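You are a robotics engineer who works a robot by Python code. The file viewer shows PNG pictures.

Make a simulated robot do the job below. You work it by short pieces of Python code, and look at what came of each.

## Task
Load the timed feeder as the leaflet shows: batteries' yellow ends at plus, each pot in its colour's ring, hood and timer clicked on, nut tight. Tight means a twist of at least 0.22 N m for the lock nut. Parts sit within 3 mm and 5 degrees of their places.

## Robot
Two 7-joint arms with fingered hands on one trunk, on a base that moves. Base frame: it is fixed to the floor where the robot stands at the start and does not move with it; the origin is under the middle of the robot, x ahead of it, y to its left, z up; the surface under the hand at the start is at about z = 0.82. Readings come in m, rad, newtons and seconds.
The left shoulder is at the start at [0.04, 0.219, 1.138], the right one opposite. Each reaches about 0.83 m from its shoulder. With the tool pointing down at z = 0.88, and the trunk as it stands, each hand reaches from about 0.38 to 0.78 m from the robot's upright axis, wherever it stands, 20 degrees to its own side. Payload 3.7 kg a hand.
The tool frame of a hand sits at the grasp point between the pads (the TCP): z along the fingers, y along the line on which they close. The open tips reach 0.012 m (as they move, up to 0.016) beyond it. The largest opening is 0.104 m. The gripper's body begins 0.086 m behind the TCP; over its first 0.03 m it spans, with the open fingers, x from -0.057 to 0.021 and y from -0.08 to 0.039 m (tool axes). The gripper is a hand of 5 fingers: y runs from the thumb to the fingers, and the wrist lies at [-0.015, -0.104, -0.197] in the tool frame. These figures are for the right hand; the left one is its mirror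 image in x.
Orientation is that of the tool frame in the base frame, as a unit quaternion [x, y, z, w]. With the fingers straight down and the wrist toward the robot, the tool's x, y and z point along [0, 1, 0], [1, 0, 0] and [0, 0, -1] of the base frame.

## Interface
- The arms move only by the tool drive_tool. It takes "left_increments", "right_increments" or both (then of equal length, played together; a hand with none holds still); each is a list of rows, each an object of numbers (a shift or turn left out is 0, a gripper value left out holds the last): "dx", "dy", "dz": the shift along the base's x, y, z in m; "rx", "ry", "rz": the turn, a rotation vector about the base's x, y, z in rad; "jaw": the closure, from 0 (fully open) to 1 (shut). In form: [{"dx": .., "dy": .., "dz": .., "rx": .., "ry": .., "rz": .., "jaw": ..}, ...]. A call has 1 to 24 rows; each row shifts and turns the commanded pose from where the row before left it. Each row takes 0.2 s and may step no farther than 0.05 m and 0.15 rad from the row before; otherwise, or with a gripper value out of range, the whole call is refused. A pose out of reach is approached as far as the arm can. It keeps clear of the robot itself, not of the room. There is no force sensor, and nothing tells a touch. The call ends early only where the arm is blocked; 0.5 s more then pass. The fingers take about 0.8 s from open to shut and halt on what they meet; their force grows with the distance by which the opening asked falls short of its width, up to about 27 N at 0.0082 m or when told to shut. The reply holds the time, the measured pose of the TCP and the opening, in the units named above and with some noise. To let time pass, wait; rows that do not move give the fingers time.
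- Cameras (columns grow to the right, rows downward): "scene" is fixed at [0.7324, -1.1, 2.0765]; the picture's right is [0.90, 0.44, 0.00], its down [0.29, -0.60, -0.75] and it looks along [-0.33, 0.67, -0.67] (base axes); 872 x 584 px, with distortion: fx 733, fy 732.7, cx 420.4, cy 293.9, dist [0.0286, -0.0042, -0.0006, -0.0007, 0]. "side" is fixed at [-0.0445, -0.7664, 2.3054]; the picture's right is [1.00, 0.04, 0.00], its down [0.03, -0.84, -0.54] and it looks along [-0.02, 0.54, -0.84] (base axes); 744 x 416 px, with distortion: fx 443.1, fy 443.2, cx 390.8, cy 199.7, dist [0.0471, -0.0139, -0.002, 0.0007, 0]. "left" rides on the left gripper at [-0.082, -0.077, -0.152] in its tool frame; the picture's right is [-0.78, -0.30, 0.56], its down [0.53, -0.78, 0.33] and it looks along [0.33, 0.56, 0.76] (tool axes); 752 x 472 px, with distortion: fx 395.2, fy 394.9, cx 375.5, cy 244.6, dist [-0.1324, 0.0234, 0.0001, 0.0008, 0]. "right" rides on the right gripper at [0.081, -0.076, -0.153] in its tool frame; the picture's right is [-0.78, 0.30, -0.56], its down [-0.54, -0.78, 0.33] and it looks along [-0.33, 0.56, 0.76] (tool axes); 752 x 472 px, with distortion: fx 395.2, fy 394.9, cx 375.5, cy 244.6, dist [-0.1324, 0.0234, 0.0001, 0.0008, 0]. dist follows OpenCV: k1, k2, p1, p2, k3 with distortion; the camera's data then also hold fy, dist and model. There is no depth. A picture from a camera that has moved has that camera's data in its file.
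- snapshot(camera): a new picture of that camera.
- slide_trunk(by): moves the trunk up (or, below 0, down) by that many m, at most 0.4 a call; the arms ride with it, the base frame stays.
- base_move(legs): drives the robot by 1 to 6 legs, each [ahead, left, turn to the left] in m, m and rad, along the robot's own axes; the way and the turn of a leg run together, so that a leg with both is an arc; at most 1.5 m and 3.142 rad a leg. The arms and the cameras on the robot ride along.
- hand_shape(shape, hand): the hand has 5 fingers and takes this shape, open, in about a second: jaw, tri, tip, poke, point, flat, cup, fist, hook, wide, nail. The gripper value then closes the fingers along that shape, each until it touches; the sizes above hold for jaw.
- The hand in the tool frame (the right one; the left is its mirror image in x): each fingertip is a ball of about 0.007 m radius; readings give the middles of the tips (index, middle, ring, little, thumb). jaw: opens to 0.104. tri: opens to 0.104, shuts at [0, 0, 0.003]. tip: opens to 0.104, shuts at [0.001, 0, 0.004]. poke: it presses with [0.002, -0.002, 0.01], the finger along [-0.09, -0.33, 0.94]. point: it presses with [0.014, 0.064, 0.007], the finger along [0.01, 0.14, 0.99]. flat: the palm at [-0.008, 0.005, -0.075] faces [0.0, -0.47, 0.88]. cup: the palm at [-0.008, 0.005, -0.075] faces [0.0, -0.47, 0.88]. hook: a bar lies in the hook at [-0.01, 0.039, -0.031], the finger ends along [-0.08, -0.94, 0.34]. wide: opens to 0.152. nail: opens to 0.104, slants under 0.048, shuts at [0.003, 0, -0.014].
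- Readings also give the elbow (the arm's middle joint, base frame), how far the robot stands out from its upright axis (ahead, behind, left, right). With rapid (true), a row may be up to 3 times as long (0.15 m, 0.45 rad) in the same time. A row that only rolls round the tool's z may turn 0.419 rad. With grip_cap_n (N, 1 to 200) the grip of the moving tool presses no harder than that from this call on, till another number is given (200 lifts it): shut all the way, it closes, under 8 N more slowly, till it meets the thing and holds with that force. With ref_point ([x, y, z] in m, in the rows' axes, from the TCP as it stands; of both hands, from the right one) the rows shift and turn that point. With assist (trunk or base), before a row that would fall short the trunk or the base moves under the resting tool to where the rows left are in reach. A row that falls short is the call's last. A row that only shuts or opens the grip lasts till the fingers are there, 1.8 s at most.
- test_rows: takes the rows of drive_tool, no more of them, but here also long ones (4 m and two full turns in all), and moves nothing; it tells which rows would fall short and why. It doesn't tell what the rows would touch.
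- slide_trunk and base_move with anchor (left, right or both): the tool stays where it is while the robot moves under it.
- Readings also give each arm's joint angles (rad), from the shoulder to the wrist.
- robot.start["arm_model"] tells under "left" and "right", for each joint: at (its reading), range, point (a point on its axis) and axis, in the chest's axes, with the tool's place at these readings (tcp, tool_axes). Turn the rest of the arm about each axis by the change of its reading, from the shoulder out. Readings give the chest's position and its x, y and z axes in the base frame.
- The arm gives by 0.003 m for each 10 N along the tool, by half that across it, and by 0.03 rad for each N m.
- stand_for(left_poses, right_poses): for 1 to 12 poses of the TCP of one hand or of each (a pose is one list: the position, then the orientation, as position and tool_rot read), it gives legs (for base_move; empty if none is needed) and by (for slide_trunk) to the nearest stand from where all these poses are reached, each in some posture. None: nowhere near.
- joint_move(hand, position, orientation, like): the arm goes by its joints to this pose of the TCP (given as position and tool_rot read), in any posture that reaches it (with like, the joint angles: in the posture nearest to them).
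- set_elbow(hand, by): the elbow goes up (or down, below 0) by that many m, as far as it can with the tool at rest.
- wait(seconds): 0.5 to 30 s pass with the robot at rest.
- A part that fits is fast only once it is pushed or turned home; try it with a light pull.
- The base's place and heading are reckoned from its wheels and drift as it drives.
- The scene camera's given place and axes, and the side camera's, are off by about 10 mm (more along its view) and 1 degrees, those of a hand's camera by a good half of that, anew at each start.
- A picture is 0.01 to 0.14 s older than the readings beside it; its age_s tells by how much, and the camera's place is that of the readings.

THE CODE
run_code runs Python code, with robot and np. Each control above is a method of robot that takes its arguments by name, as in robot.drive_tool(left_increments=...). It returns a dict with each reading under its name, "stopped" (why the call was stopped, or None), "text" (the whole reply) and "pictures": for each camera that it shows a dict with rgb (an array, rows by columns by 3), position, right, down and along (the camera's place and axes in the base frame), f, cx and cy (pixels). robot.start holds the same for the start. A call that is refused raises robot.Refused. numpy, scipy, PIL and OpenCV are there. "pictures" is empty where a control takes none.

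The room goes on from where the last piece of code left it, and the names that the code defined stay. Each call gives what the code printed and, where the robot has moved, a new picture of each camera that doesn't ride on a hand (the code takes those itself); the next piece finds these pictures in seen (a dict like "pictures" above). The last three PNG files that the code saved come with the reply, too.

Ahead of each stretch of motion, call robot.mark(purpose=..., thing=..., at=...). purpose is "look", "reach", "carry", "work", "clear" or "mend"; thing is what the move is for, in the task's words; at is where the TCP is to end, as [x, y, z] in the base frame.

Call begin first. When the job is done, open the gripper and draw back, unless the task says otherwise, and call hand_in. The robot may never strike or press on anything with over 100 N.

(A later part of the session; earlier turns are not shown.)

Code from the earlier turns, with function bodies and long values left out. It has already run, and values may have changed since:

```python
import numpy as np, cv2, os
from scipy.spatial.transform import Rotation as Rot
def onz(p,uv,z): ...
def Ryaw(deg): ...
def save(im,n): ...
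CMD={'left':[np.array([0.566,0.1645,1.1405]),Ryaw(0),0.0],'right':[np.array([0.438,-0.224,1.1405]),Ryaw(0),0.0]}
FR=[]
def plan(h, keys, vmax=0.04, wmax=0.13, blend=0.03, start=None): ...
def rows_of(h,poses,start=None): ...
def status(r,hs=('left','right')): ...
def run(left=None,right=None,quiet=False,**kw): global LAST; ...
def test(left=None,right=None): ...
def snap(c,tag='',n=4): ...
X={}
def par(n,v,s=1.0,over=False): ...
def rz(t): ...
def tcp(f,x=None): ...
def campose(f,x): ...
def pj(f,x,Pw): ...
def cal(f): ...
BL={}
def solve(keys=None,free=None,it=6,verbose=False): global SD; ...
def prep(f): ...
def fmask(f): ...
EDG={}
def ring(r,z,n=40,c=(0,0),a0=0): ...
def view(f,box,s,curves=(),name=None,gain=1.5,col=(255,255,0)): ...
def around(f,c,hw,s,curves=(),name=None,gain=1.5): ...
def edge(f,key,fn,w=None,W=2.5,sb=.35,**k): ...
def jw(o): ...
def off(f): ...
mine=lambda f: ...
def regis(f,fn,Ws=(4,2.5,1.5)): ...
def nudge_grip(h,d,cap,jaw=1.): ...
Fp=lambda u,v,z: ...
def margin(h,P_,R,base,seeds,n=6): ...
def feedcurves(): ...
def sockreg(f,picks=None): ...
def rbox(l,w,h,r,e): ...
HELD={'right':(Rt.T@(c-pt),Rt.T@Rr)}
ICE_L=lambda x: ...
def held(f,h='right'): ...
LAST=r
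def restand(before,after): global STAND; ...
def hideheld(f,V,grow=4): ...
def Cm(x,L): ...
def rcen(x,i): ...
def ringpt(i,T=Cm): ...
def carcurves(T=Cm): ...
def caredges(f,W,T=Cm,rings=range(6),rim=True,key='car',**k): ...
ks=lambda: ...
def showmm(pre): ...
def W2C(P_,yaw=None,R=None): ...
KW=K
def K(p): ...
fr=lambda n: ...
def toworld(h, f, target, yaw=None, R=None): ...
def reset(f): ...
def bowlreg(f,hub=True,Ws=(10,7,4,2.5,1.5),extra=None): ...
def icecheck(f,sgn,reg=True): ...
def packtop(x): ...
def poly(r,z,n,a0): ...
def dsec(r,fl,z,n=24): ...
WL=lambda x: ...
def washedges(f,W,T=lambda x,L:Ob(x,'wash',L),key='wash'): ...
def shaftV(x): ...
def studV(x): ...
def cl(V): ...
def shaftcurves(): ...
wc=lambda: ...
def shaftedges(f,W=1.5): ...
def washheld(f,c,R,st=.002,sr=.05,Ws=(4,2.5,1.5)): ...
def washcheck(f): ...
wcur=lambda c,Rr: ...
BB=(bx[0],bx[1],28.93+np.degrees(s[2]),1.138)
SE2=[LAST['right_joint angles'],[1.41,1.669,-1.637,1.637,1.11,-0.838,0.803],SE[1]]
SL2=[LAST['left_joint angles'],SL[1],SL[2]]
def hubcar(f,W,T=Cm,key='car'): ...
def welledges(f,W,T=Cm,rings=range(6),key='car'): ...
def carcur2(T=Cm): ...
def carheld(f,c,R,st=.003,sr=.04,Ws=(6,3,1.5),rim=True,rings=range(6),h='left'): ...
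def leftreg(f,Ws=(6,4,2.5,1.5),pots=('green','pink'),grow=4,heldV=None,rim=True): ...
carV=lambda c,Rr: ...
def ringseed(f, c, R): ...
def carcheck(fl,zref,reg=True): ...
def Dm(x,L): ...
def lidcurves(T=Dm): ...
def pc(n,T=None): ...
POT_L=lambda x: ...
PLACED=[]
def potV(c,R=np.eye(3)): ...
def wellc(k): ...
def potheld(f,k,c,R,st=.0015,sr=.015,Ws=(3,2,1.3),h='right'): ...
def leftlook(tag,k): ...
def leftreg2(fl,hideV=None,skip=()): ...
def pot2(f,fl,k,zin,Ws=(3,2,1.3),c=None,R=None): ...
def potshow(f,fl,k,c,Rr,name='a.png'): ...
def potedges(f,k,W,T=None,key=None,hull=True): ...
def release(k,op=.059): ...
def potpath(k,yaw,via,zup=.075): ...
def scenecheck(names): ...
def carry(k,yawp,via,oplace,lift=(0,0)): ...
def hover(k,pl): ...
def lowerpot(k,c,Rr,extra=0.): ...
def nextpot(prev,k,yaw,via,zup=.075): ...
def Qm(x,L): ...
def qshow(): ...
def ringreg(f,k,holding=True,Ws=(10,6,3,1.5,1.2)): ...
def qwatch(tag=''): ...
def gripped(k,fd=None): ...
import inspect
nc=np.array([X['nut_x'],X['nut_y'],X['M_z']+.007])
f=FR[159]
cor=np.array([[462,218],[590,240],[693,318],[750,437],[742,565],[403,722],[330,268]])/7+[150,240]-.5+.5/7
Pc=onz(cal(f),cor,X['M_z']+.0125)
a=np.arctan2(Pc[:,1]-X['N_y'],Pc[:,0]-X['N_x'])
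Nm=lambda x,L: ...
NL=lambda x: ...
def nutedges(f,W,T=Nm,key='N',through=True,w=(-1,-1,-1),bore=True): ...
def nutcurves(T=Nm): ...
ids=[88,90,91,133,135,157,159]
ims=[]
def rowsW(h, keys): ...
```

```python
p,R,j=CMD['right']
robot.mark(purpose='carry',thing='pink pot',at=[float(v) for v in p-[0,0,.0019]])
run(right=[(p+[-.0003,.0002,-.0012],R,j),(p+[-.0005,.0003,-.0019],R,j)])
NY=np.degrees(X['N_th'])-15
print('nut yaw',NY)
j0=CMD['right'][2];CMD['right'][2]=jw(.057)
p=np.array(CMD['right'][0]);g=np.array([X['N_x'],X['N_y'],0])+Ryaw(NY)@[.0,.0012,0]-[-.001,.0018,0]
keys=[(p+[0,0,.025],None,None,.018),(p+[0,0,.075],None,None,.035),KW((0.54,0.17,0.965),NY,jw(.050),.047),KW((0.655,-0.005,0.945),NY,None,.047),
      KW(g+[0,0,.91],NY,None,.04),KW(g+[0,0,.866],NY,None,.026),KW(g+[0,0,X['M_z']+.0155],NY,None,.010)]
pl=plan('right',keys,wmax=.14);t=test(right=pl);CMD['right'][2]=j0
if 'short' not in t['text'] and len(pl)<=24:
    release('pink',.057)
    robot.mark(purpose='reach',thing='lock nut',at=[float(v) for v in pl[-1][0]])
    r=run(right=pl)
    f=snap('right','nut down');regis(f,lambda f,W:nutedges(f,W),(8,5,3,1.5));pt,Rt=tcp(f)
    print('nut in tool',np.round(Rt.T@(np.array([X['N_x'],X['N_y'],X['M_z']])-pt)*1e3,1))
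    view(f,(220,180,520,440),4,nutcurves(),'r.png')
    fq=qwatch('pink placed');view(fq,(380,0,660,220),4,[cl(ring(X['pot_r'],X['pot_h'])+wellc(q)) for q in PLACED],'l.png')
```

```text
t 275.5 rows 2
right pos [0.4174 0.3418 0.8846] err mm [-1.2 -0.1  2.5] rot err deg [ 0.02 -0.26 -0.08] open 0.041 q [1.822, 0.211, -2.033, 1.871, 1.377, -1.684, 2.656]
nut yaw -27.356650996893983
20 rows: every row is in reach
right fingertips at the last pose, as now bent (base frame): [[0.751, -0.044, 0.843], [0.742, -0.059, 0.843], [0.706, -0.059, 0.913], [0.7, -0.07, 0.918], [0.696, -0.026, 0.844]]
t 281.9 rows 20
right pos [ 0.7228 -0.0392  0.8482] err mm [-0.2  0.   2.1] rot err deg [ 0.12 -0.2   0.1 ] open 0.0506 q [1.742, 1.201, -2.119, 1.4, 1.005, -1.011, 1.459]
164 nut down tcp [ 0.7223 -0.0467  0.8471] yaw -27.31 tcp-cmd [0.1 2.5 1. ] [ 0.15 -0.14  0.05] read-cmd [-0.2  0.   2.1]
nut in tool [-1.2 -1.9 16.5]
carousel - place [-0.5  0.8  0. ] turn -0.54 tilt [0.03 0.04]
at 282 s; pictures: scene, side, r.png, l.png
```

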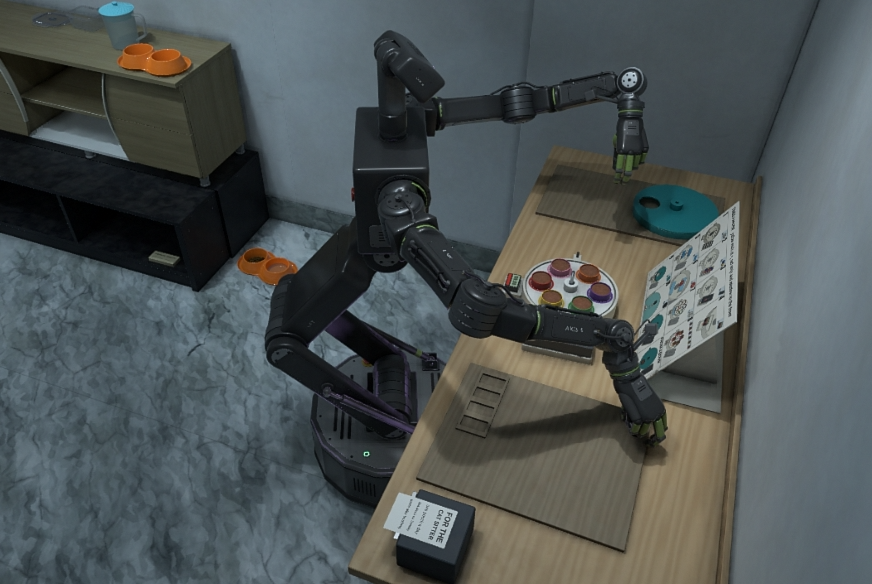

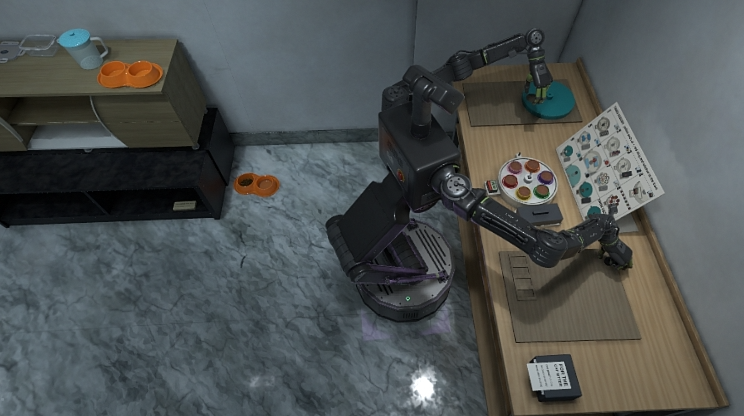

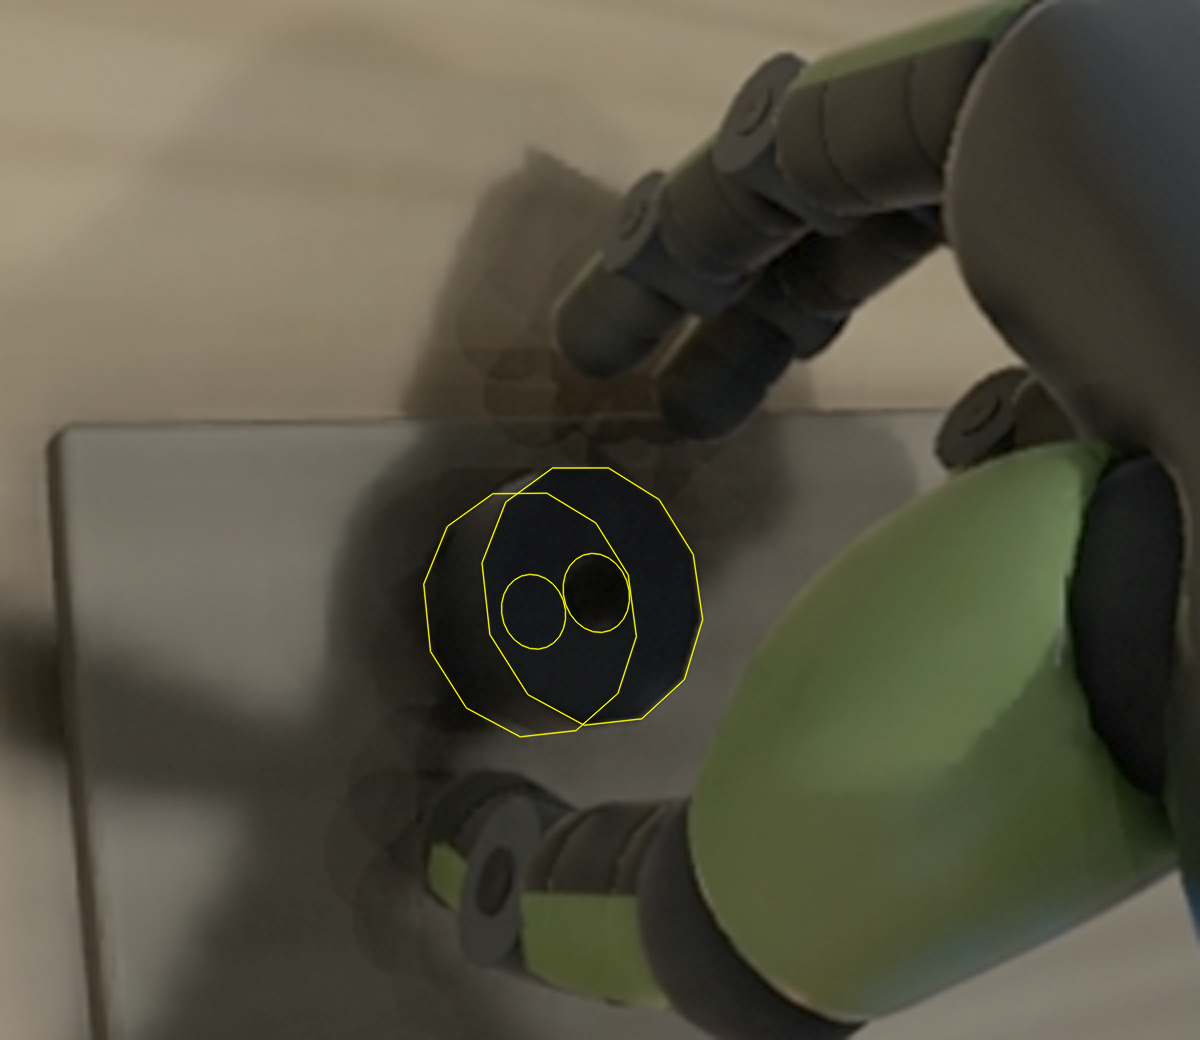

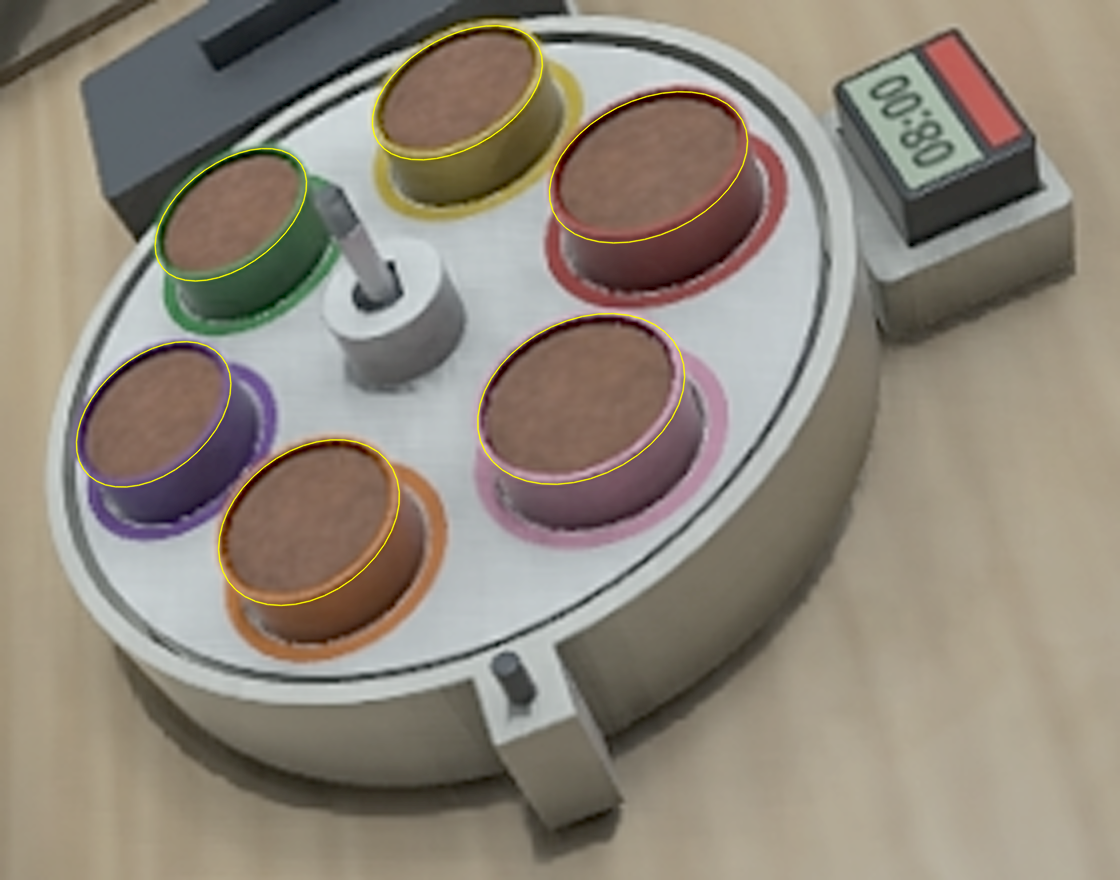

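```python
d=np.array([X['N_x'],X['N_y'],X['M_z']])-(pt+Rt@[0,-.0013,.0138]);print(d)
robot.mark(purpose='reach',thing='lock nut',at=[float(v) for v in CMD['right'][0]+d])
nudge_grip('right',d,15)
f=snap('right','nut gripped',8)
view(f,(270,230,450,410),6,nutcurves(),'r.png',gain=2.2)
prep(f);off(f)
```

```text
[-0.0011 -0.0007 -0.0027]
t 284.0 rows 3
right pos [ 0.7211 -0.0392  0.844 ] err mm [-0.8  0.8  0.5] rot err deg [ 0.22 -0.14  0.1 ] open 0.0234 q [1.735, 1.203, -2.121, 1.403, 1.0, -1.005, 1.468]
tips [[0.0091, 0.0167, 0.0036], [-0.009, 0.0161, 0.0033], [0.0006, -0.0224, 0.0038]]
166 nut gripped tcp [ 0.7201 -0.0492  0.8442] yaw -27.32 tcp-cmd [-1.   0.7  0.7] [ 0.25 -0.17  0.04] read-cmd [-0.8  0.8  0.5]
at 284 s; pictures: scene, side, r.png
```

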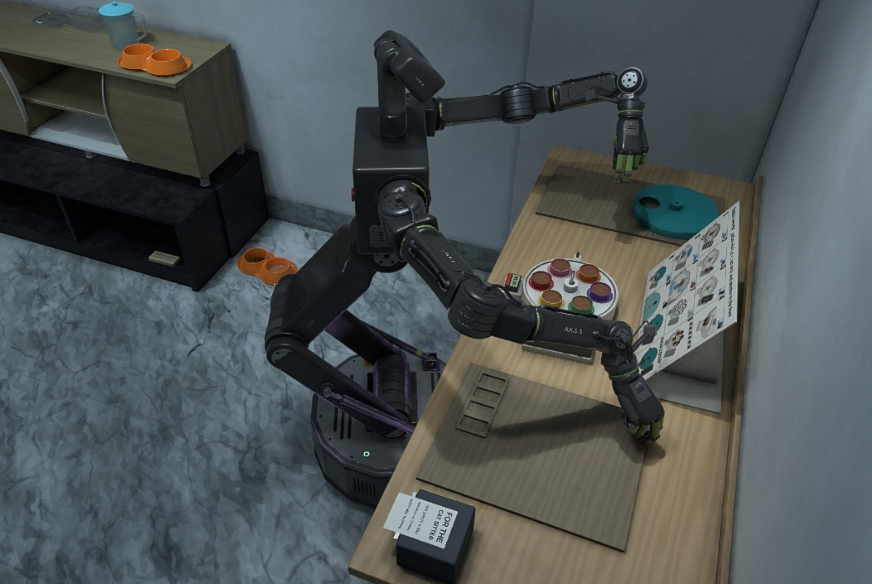

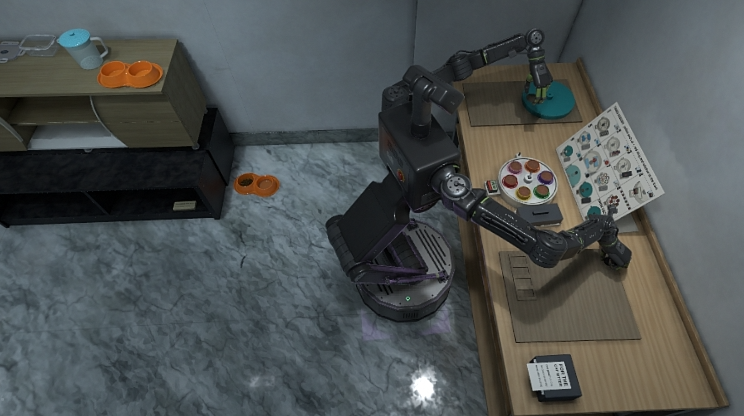

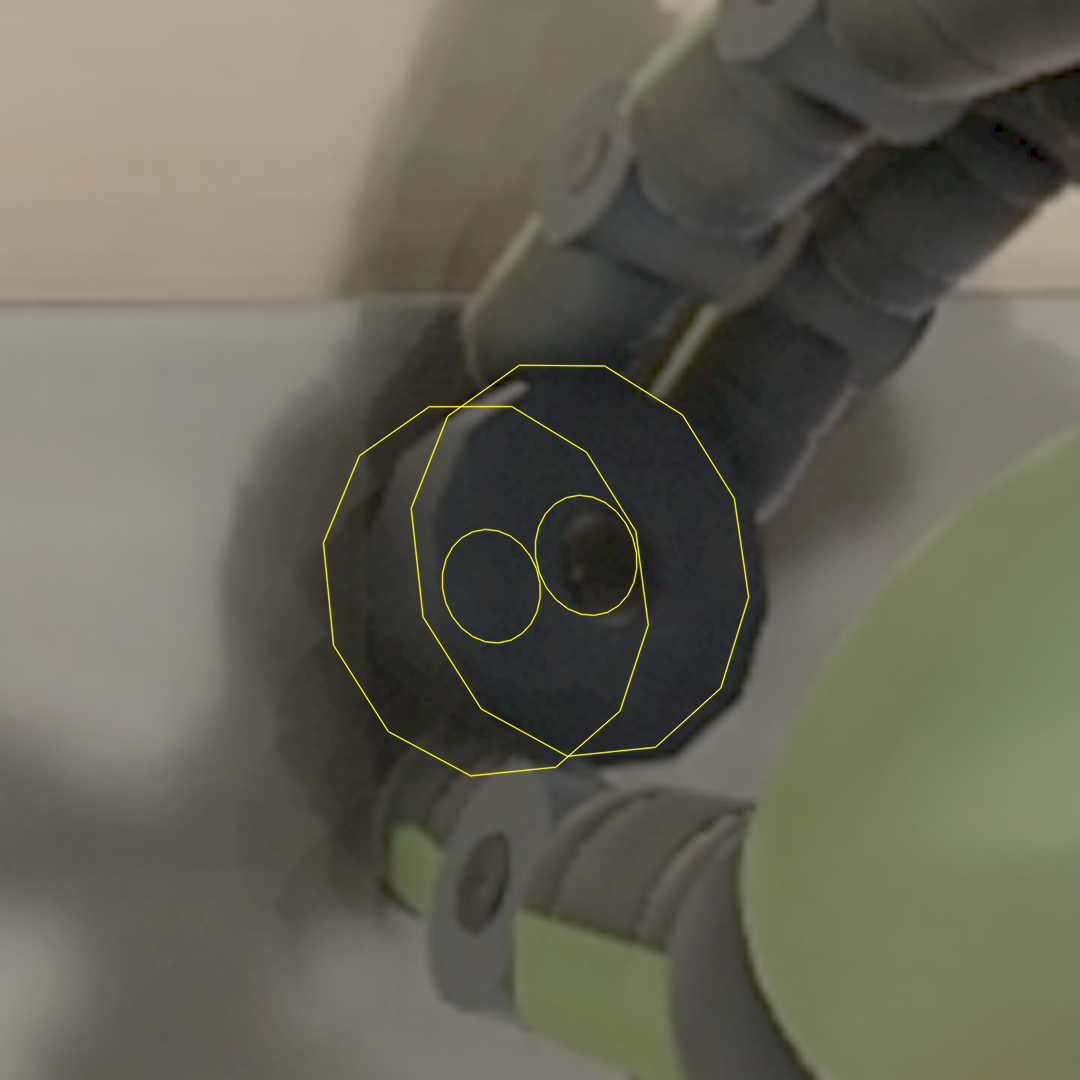

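```python
def simpj(f,P_,R_,V):
    pt,Rt=tcp(f);return pj(f,X,((V-np.array(P_))@R_)@Rt.T+pt)
def simview(f,P_,R_,curves):
    pt,Rt=tcp(f);cs=[((c_-np.array(P_))@R_)@Rt.T+pt for c_ in curves];return view(f,(0,0,752,472),1,cs)
seat=lambda x,L:np.atleast_2d(L)@rz(x['F_th']+np.pi).T+Fp(0,0,.892)
cur=lidcurves(seat)+[cl(ring(.004,0)+Fp(0,.1247,.886))]
ims=[simview(FR[166],P_,Ryaw(y),cur) for P_,y in [((.53,.03,.96),75),((.53,.03,.96),95),((.50,.06,.95),100),((.47,.05,.96),110)]]
save(np.vstack([np.hstack(ims[:2]),np.hstack(ims[2:])]),'a.png')
CC=(-.005,.31,0,1.138)
for P_,y in [((.53,.03,.96),75),((.53,.03,.96),95),((.50,.06,.95),100),((.47,.05,.96),110)]:
    print(P_,y,margin('right',P_,Ryaw(y),BB,SE2),margin('right',P_,Ryaw(y),CC,SE2))
for y in(-20,-10,0,10,20): print('left',y,margin('left',(.619,.761,.868),Ryaw(y-3.7),CC,SL2),margin('left',Fp(0,0,.906),Ryaw(y),CC,SL2))
print([ (y,margin('right',Fp(0,0,.93),Ryaw(y),CC,SE2)) for y in range(-90,211,30)])
print(LAST['left_joint angles'],CMD['left'])
```

```text
(0.53, 0.03, 0.96) 75 0.66 0.74
(0.53, 0.03, 0.96) 95 0.72 0.53
(0.5, 0.06, 0.95) 100 0.69 0.59
(0.47, 0.05, 0.96) 110 0.64 0.48
left -20 0.54 0.63
left -10 0.68 0.5
left 0 0.78 0.41
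left 10 0.86 0.44
left 20 0.9 0.4
[(-90, 0.16), (-60, 0.36), (-30, 0.46), (0, 0.55), (30, 0.55), (60, 0.69), (90, 0.93), (120, 0.67), (150, 0.39), (180, 0.07), (210, 0.08)]
[1.515, 0.253, -0.888, 0.724, 1.63, -1.714, -1.127] [array([0.4661, 0.583 , 1.03  ]), array([[ 0.9031,  0.4295,  0.    ],
       [ 0.4295, -0.9031,  0.    ],
       [-0.    ,  0.    , -1.    ]]), 0.5136186770428015]
at 284 s; pictures: a.png
```

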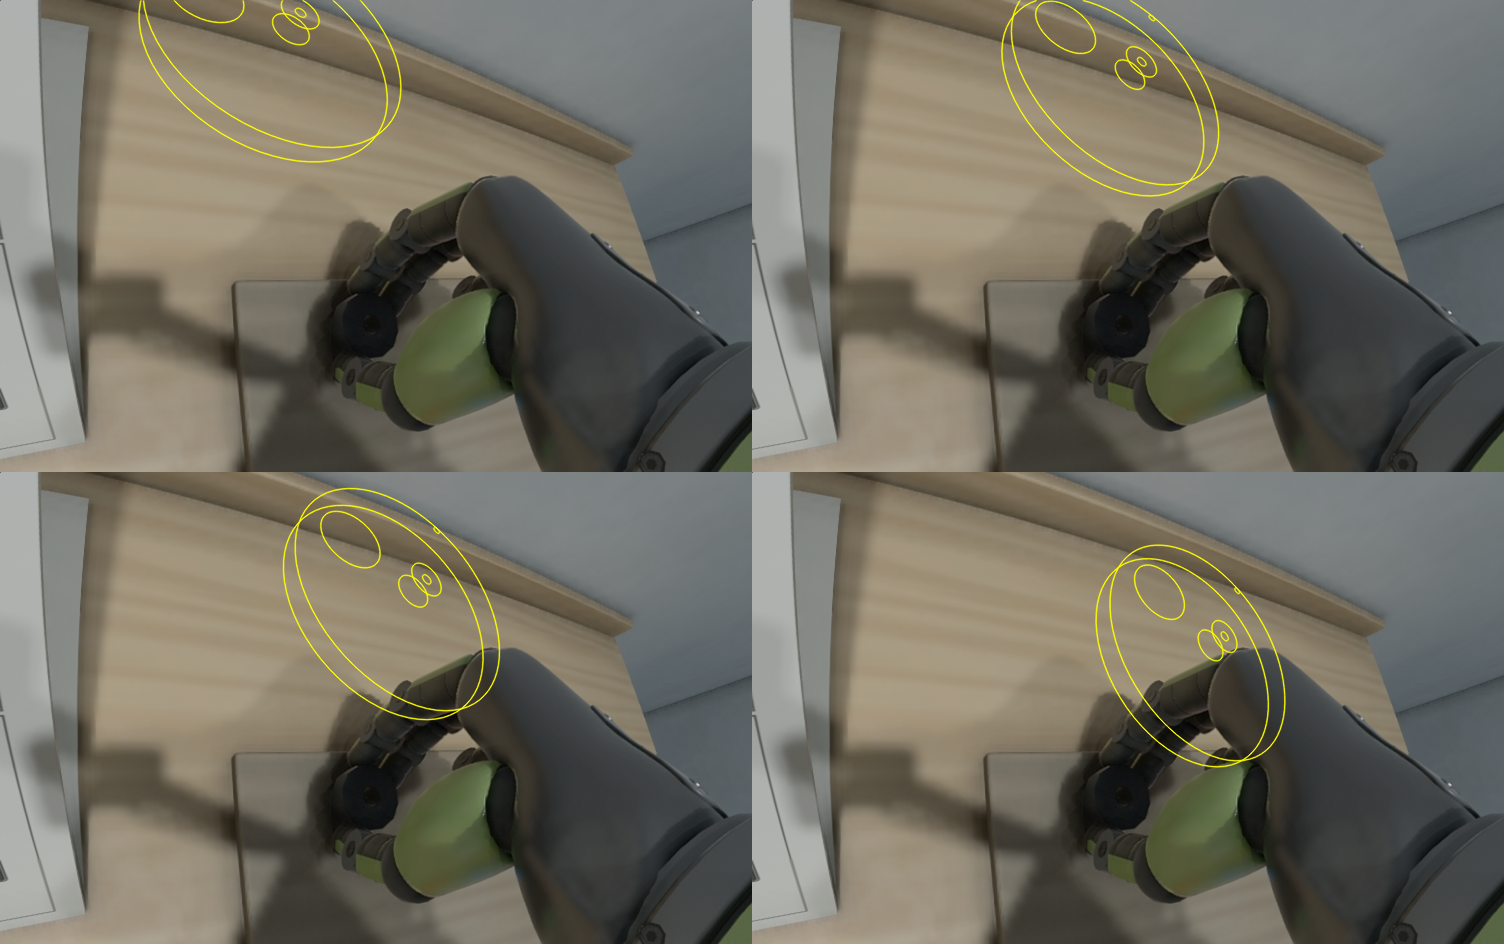

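```python
pt,Rt=tcp(FR[166]);HELD['right']=(np.array([0,-.002,.0136]),Rt.T@rz(X['N_th']))
p=np.array(CMD['right'][0])
keys=[(p+[0,0,.015],None,None,.012),(p+[-.02,0,.06],Ryaw(-15),None,.03),KW((0.59,0.0,0.955),45,None,.04),KW((0.50,0.055,0.962),100,None,.04)]
pl=plan('right',keys,wmax=.14);t=test(right=pl)
if 'short' not in t['text']:
    robot.mark(purpose='carry',thing='lock nut',at=[float(v) for v in pl[-1][0]])
    r=run(right=pl)
    f=snap('right','nut waiting',8);prep(f);off(f)
    view(f,(0,0,752,472),2,feedcurves(),'r.png',gain=1.5)
```

```text
19 rows: every row is in reach
right fingertips at the last pose, as now bent (base frame): [[0.487, 0.078, 0.959], [0.505, 0.081, 0.959], [0.524, 0.06, 1.023], [0.536, 0.063, 1.028], [0.503, 0.042, 0.96]]
t 288.2 rows 19
right pos [0.4997 0.0625 0.9645] err mm [-0.4 -0.7  2.5] rot err deg [-0.01  0.11 -0.11] open 0.0227 q [1.892, 1.55, -1.812, 1.845, 2.135, -1.279, -1.012]
167 nut waiting tcp [0.4995 0.0542 0.9647] yaw 99.95 tcp-cmd [-0.5 -0.8  2.7] [-0.04  0.06 -0.05] read-cmd [-0.4 -0.7  2.5]
at 288 s; pictures: scene, side, r.png
```

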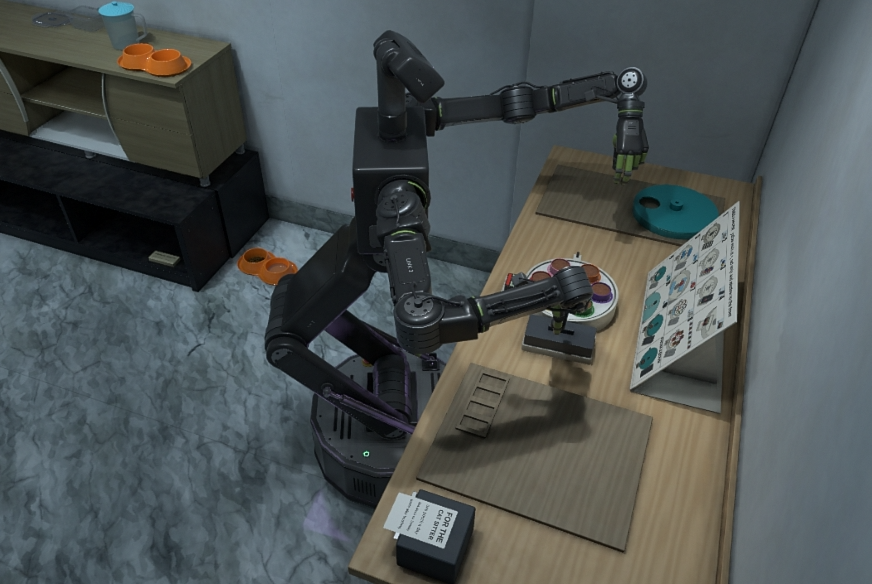

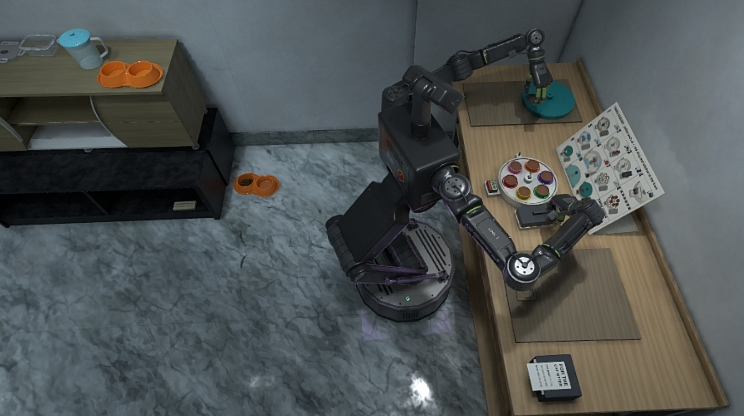

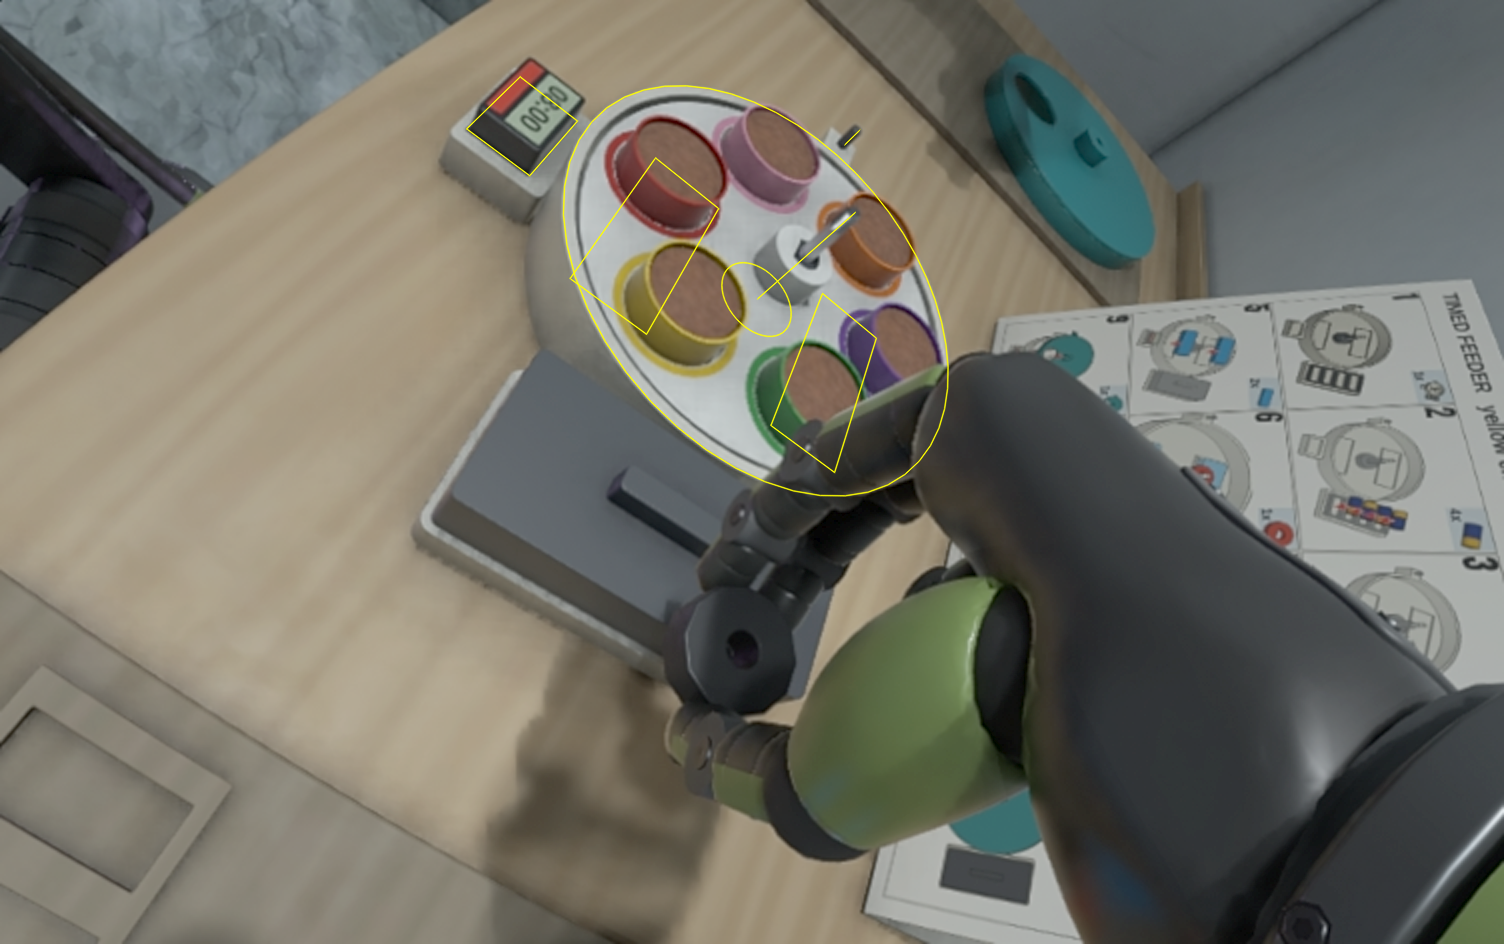

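```python
f=FR[167];ringreg(f,None,holding=False,Ws=(4,3,1.5,1.2))
pin=Fp(0,.1247,.879)
def seenin(c,maxd,cams=('left','right'),lo=0):
    good=[]
    for i,f_ in enumerate(FR):
        if f_['cam'] not in cams or i<lo: continue
        prep(f_);R_,C_=campose(f_,X);q=(c-C_)@R_.T
        if q[2]<.05 or np.hypot(q[0],q[1])>1.3*q[2]: continue
        uv=pj(f_,X,c)[0];h,w=f_['rgb'].shape[:2]
        if 15<uv[0]<w-15 and 15<uv[1]<h-15 and fmask(f_)[int(uv[1]),int(uv[0])] and np.linalg.norm(c-C_)<maxd:
            d=c-C_;good.append((i,f_['cam'][0],round(float(np.linalg.norm(d)),2),round(float(np.degrees(np.arctan2(d[1],d[0])))),round(float(np.degrees(np.arcsin(-d[2]/np.linalg.norm(d)))))))
    return good
print(seenin(pin,.42));print(seenin(np.array([X['D_x'],X['D_y'],X['D_z']]),.85))
print([k for k in X if k.startswith('F_')])
def sheet(ids,c,hwm,curves=(),gain=1.6,cols=4,px=400,name='a.png'):
    ims=[]
    for i in ids:
        R_,C_=campose(FR[i],X);hw=max(8,int(FR[i]['f']*hwm/np.linalg.norm(c-C_)));s=int(np.ceil(px/2/hw))
        im=around(FR[i],c,hw,s,curves,gain=gain);im=cv2.resize(im,(px,px),interpolation=cv2.INTER_AREA);cv2.putText(im,str(i),(5,20),0,.7,(255,255,0),2);ims.append(im)
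    while len(ims)%cols: ims.append(np.zeros_like(ims[0]))
    save(np.vstack([np.hstack(ims[i:i+cols]) for i in range(0,len(ims),cols)]),name)
sheet([79,105,109,63,74,167],np.array([X['D_x'],X['D_y'],X['D_z']]),.17,(),cols=3,px=520)
```

```text
167 nut waiting tcp [0.4996 0.0545 0.965 ] yaw 99.92 tcp-cmd [-0.4 -0.5  3. ] [-0.06  0.16 -0.08] read-cmd [-0.4 -0.7  2.5]
{'Hr0': (12, 0.09), 'Hr1': (15, 0.07), 'Hr2': (6, 0.08), 'Hr3': (4, 0.13), 'Hr4': (2, 0.09), 'Hr5': (8, 0.05), 'rimo': (70, 0.11), 'rimi': (65, 0.09)}
carousel - place [-0.6  0.1  0. ] turn -0.29 tilt [ 0.15 -0.27]
[(21, 'r', 0.39, 90, 24), (23, 'r', 0.39, 90, 22), (25, 'r', 0.4, 84, 24), (27, 'r', 0.4, 84, 22), (29, 'r', 0.41, 79, 23), (30, 'r', 0.4, 78, 21), (44, 'r', 0.41, 87, 28), (47, 'r', 0.41, 88, 25), (49, 'r', 0.41, 87, 26), (51, 'r', 0.41, 87, 26), (53, 'r', 0.4, 86, 25), (55, 'r', 0.4, 86, 24), (57, 'r', 0.4, 86, 24), (92, 'r', 0.2, 36, 41), (100, 'r', 0.24, 40, 68), (101, 'r', 0.21, 40, 63), (102, 'r', 0.19, 40, 61), (103, 'r', 0.16, 41, 56), (104, 'r', 0.16, 41, 56), (119, 'l', 0.38, -70, 55), (120, 'l', 0.39, -70, 55), (122, 'l', 0.38, -70, 55), (124, 'l', 0.38, -69, 55), (127, 'l', 0.39, -70, 55), (130, 'l', 0.39, -69, 55), (132, 'l', 0.39, -69, 55), (134, 'l', 0.38, -69, 55), (136, 'r', 0.23, 26, 49), (137, 'l', 0.38, -69, 55), (138, 'r', 0.22, 27, 47), (139, 'l', 0.38, -70, 55), (141, 'l', 0.38, -69, 55), (142, 'l', 0.38, -69, 55), (144, 'r', 0.19, 31, 67), (145, 'l', 0.39, -70, 55), (146, 'r', 0.18, 31, 65), (147, 'l', 0.38, -69, 55), (149, 'l', 0.38, -69, 55), (152, 'l', 0.39, -70, 55), (154, 'l', 0.39, -69, 55), (156, 'l', 0.39, -70, 55), (158, 'l', 0.38, -70, 55), (160, 'r', 0.18, -39, 70), (161, 'l', 0.39, -69, 55), (162, 'r', 0.17, -39, 69), (163, 'l', 0.39, -70, 55), (165, 'l', 0.38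, -70, 55)]
[(13, 'r', 0.75, 79, 15), (16, 'r', 0.74, 79, 13), (18, 'r', 0.74, 79, 13), (21, 'r', 0.76, 76, 14), (23, 'r', 0.76, 76, 13), (25, 'r', 0.78, 74, 14), (27, 'r', 0.77, 73, 13), (29, 'r', 0.79, 71, 14), (30, 'r', 0.79, 71, 12), (44, 'r', 0.78, 75, 16), (47, 'r', 0.78, 75, 15), (49, 'r', 0.77, 75, 15), (51, 'r', 0.77, 75, 16), (53, 'r', 0.77, 75, 15), (55, 'r', 0.77, 74, 14), (57, 'r', 0.77, 75, 14), (64, 'r', 0.71, 59, 14), (73, 'r', 0.71, 59, 13), (74, 'r', 0.71, 59, 13), (79, 'l', 0.58, 21, 47), (105, 'l', 0.35, 24, 34), (107, 'l', 0.33, 25, 29), (108, 'l', 0.33, 25, 30), (109, 'l', 0.35, 25, 35)]
['F_x', 'F_y', 'F_th', 'F_bu', 'F_bv', 'F_pit', 'F_sw', 'F_sl', 'F_fl', 'F_fw', 'F_zt', 'F_zf', 'F_R', 'F_Ri', 'F_zr', 'F_zb', 'F_pu', 'F_pl', 'F_pw', 'F_pt', 'F_pz', 'F_su', 'F_sL', 'F_sW', 'F_sz', 'F_szf', 'F_hr', 'F_hz', 'F_dz', 'F_tz', 'F_pv', 'F_pz0', 'F_pz1', 'F_dr', 'F_tr', 'F_ql', 'F_qw', 'F_qv', 'F_qr', 'F_ou0', 'F_ow', 'F_or', 'F_df', 'F_dth']
at 288 s; pictures: a.png
```

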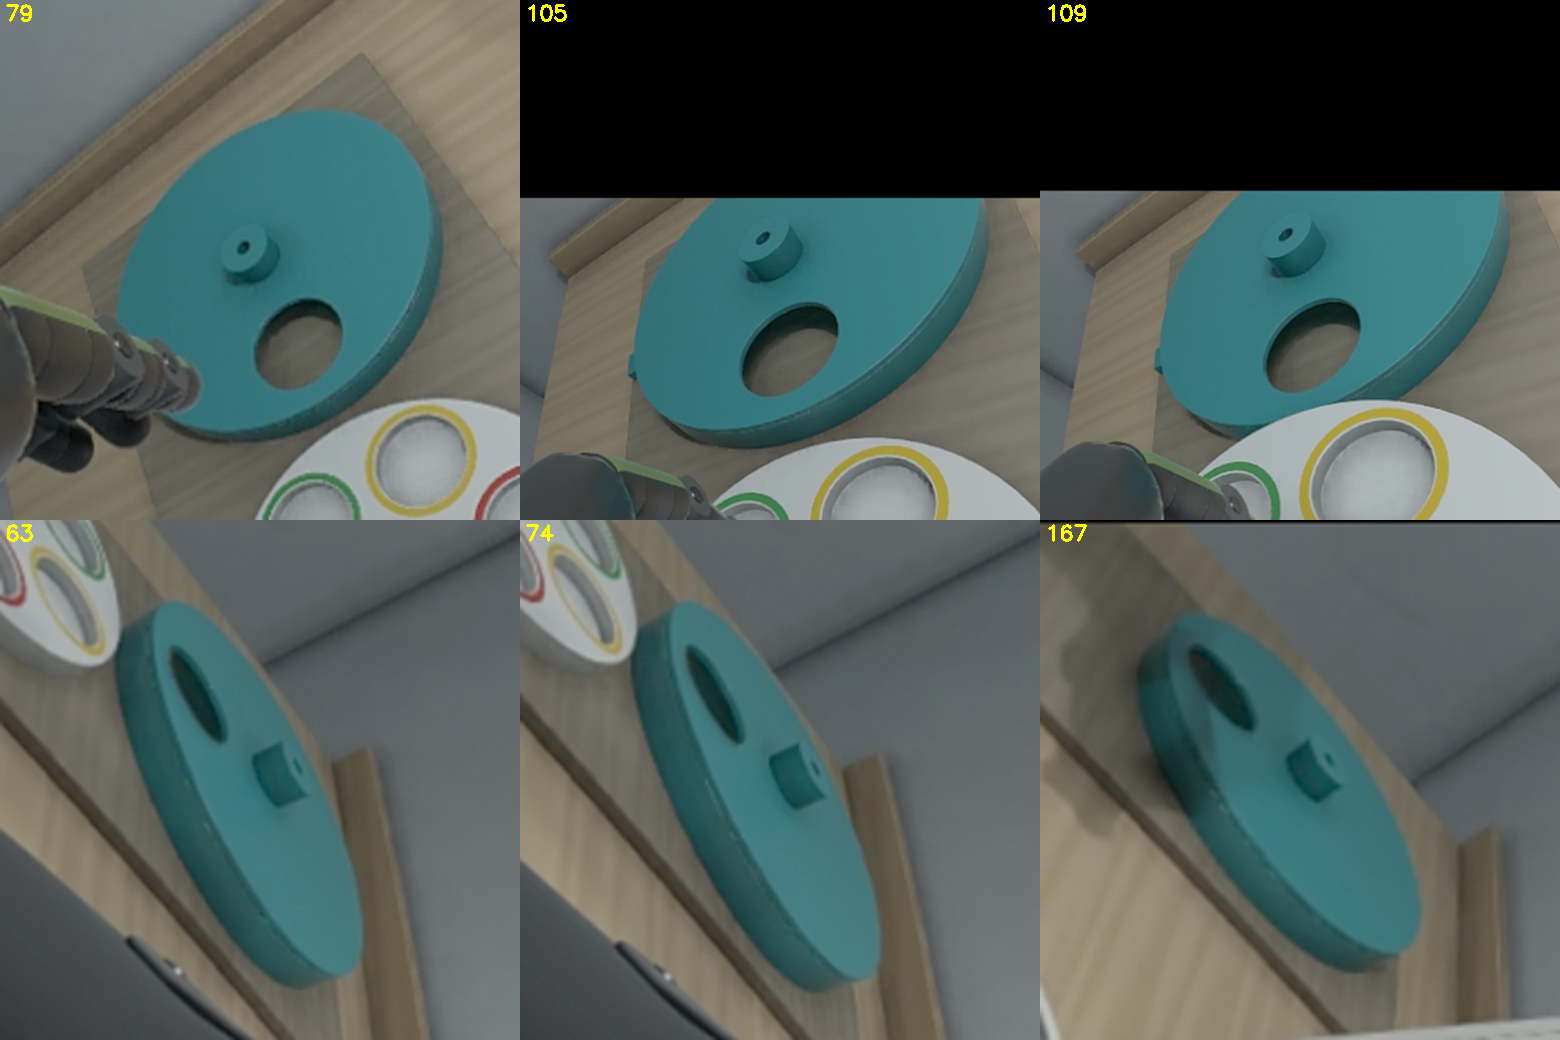

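```python
print({k:round(X[k],4) for k in ['F_pv','F_pz0','F_pz1','F_tr','F_tz','F_dz','F_zr']})
sheet([92,103,136,138,144,146,160,162,165,167,44,57],pin,.028,(),cols=4,px=400,name='a.png')
tabp=Dm(X,[0,-.125,-.012])[0];print(tabp)
sc=snap('side','lid',12);sc2=snap('scene','lid',12)
sheet([105,107,108,109,sc['id'],sc2['id']],tabp,.04,(),cols=3,px=500,name='b.png')
```

```text
{'F_pv': np.float64(0.1247), 'F_pz0': np.float64(0.8719), 'F_pz1': np.float64(0.8855), 'F_tr': 0.004, 'F_tz': np.float64(0.9231), 'F_dz': np.float64(0.8877), 'F_zr': np.float64(0.8684)}
[0.6057 0.8856 0.8405]
at 288 s; pictures: a.png, b.png
```

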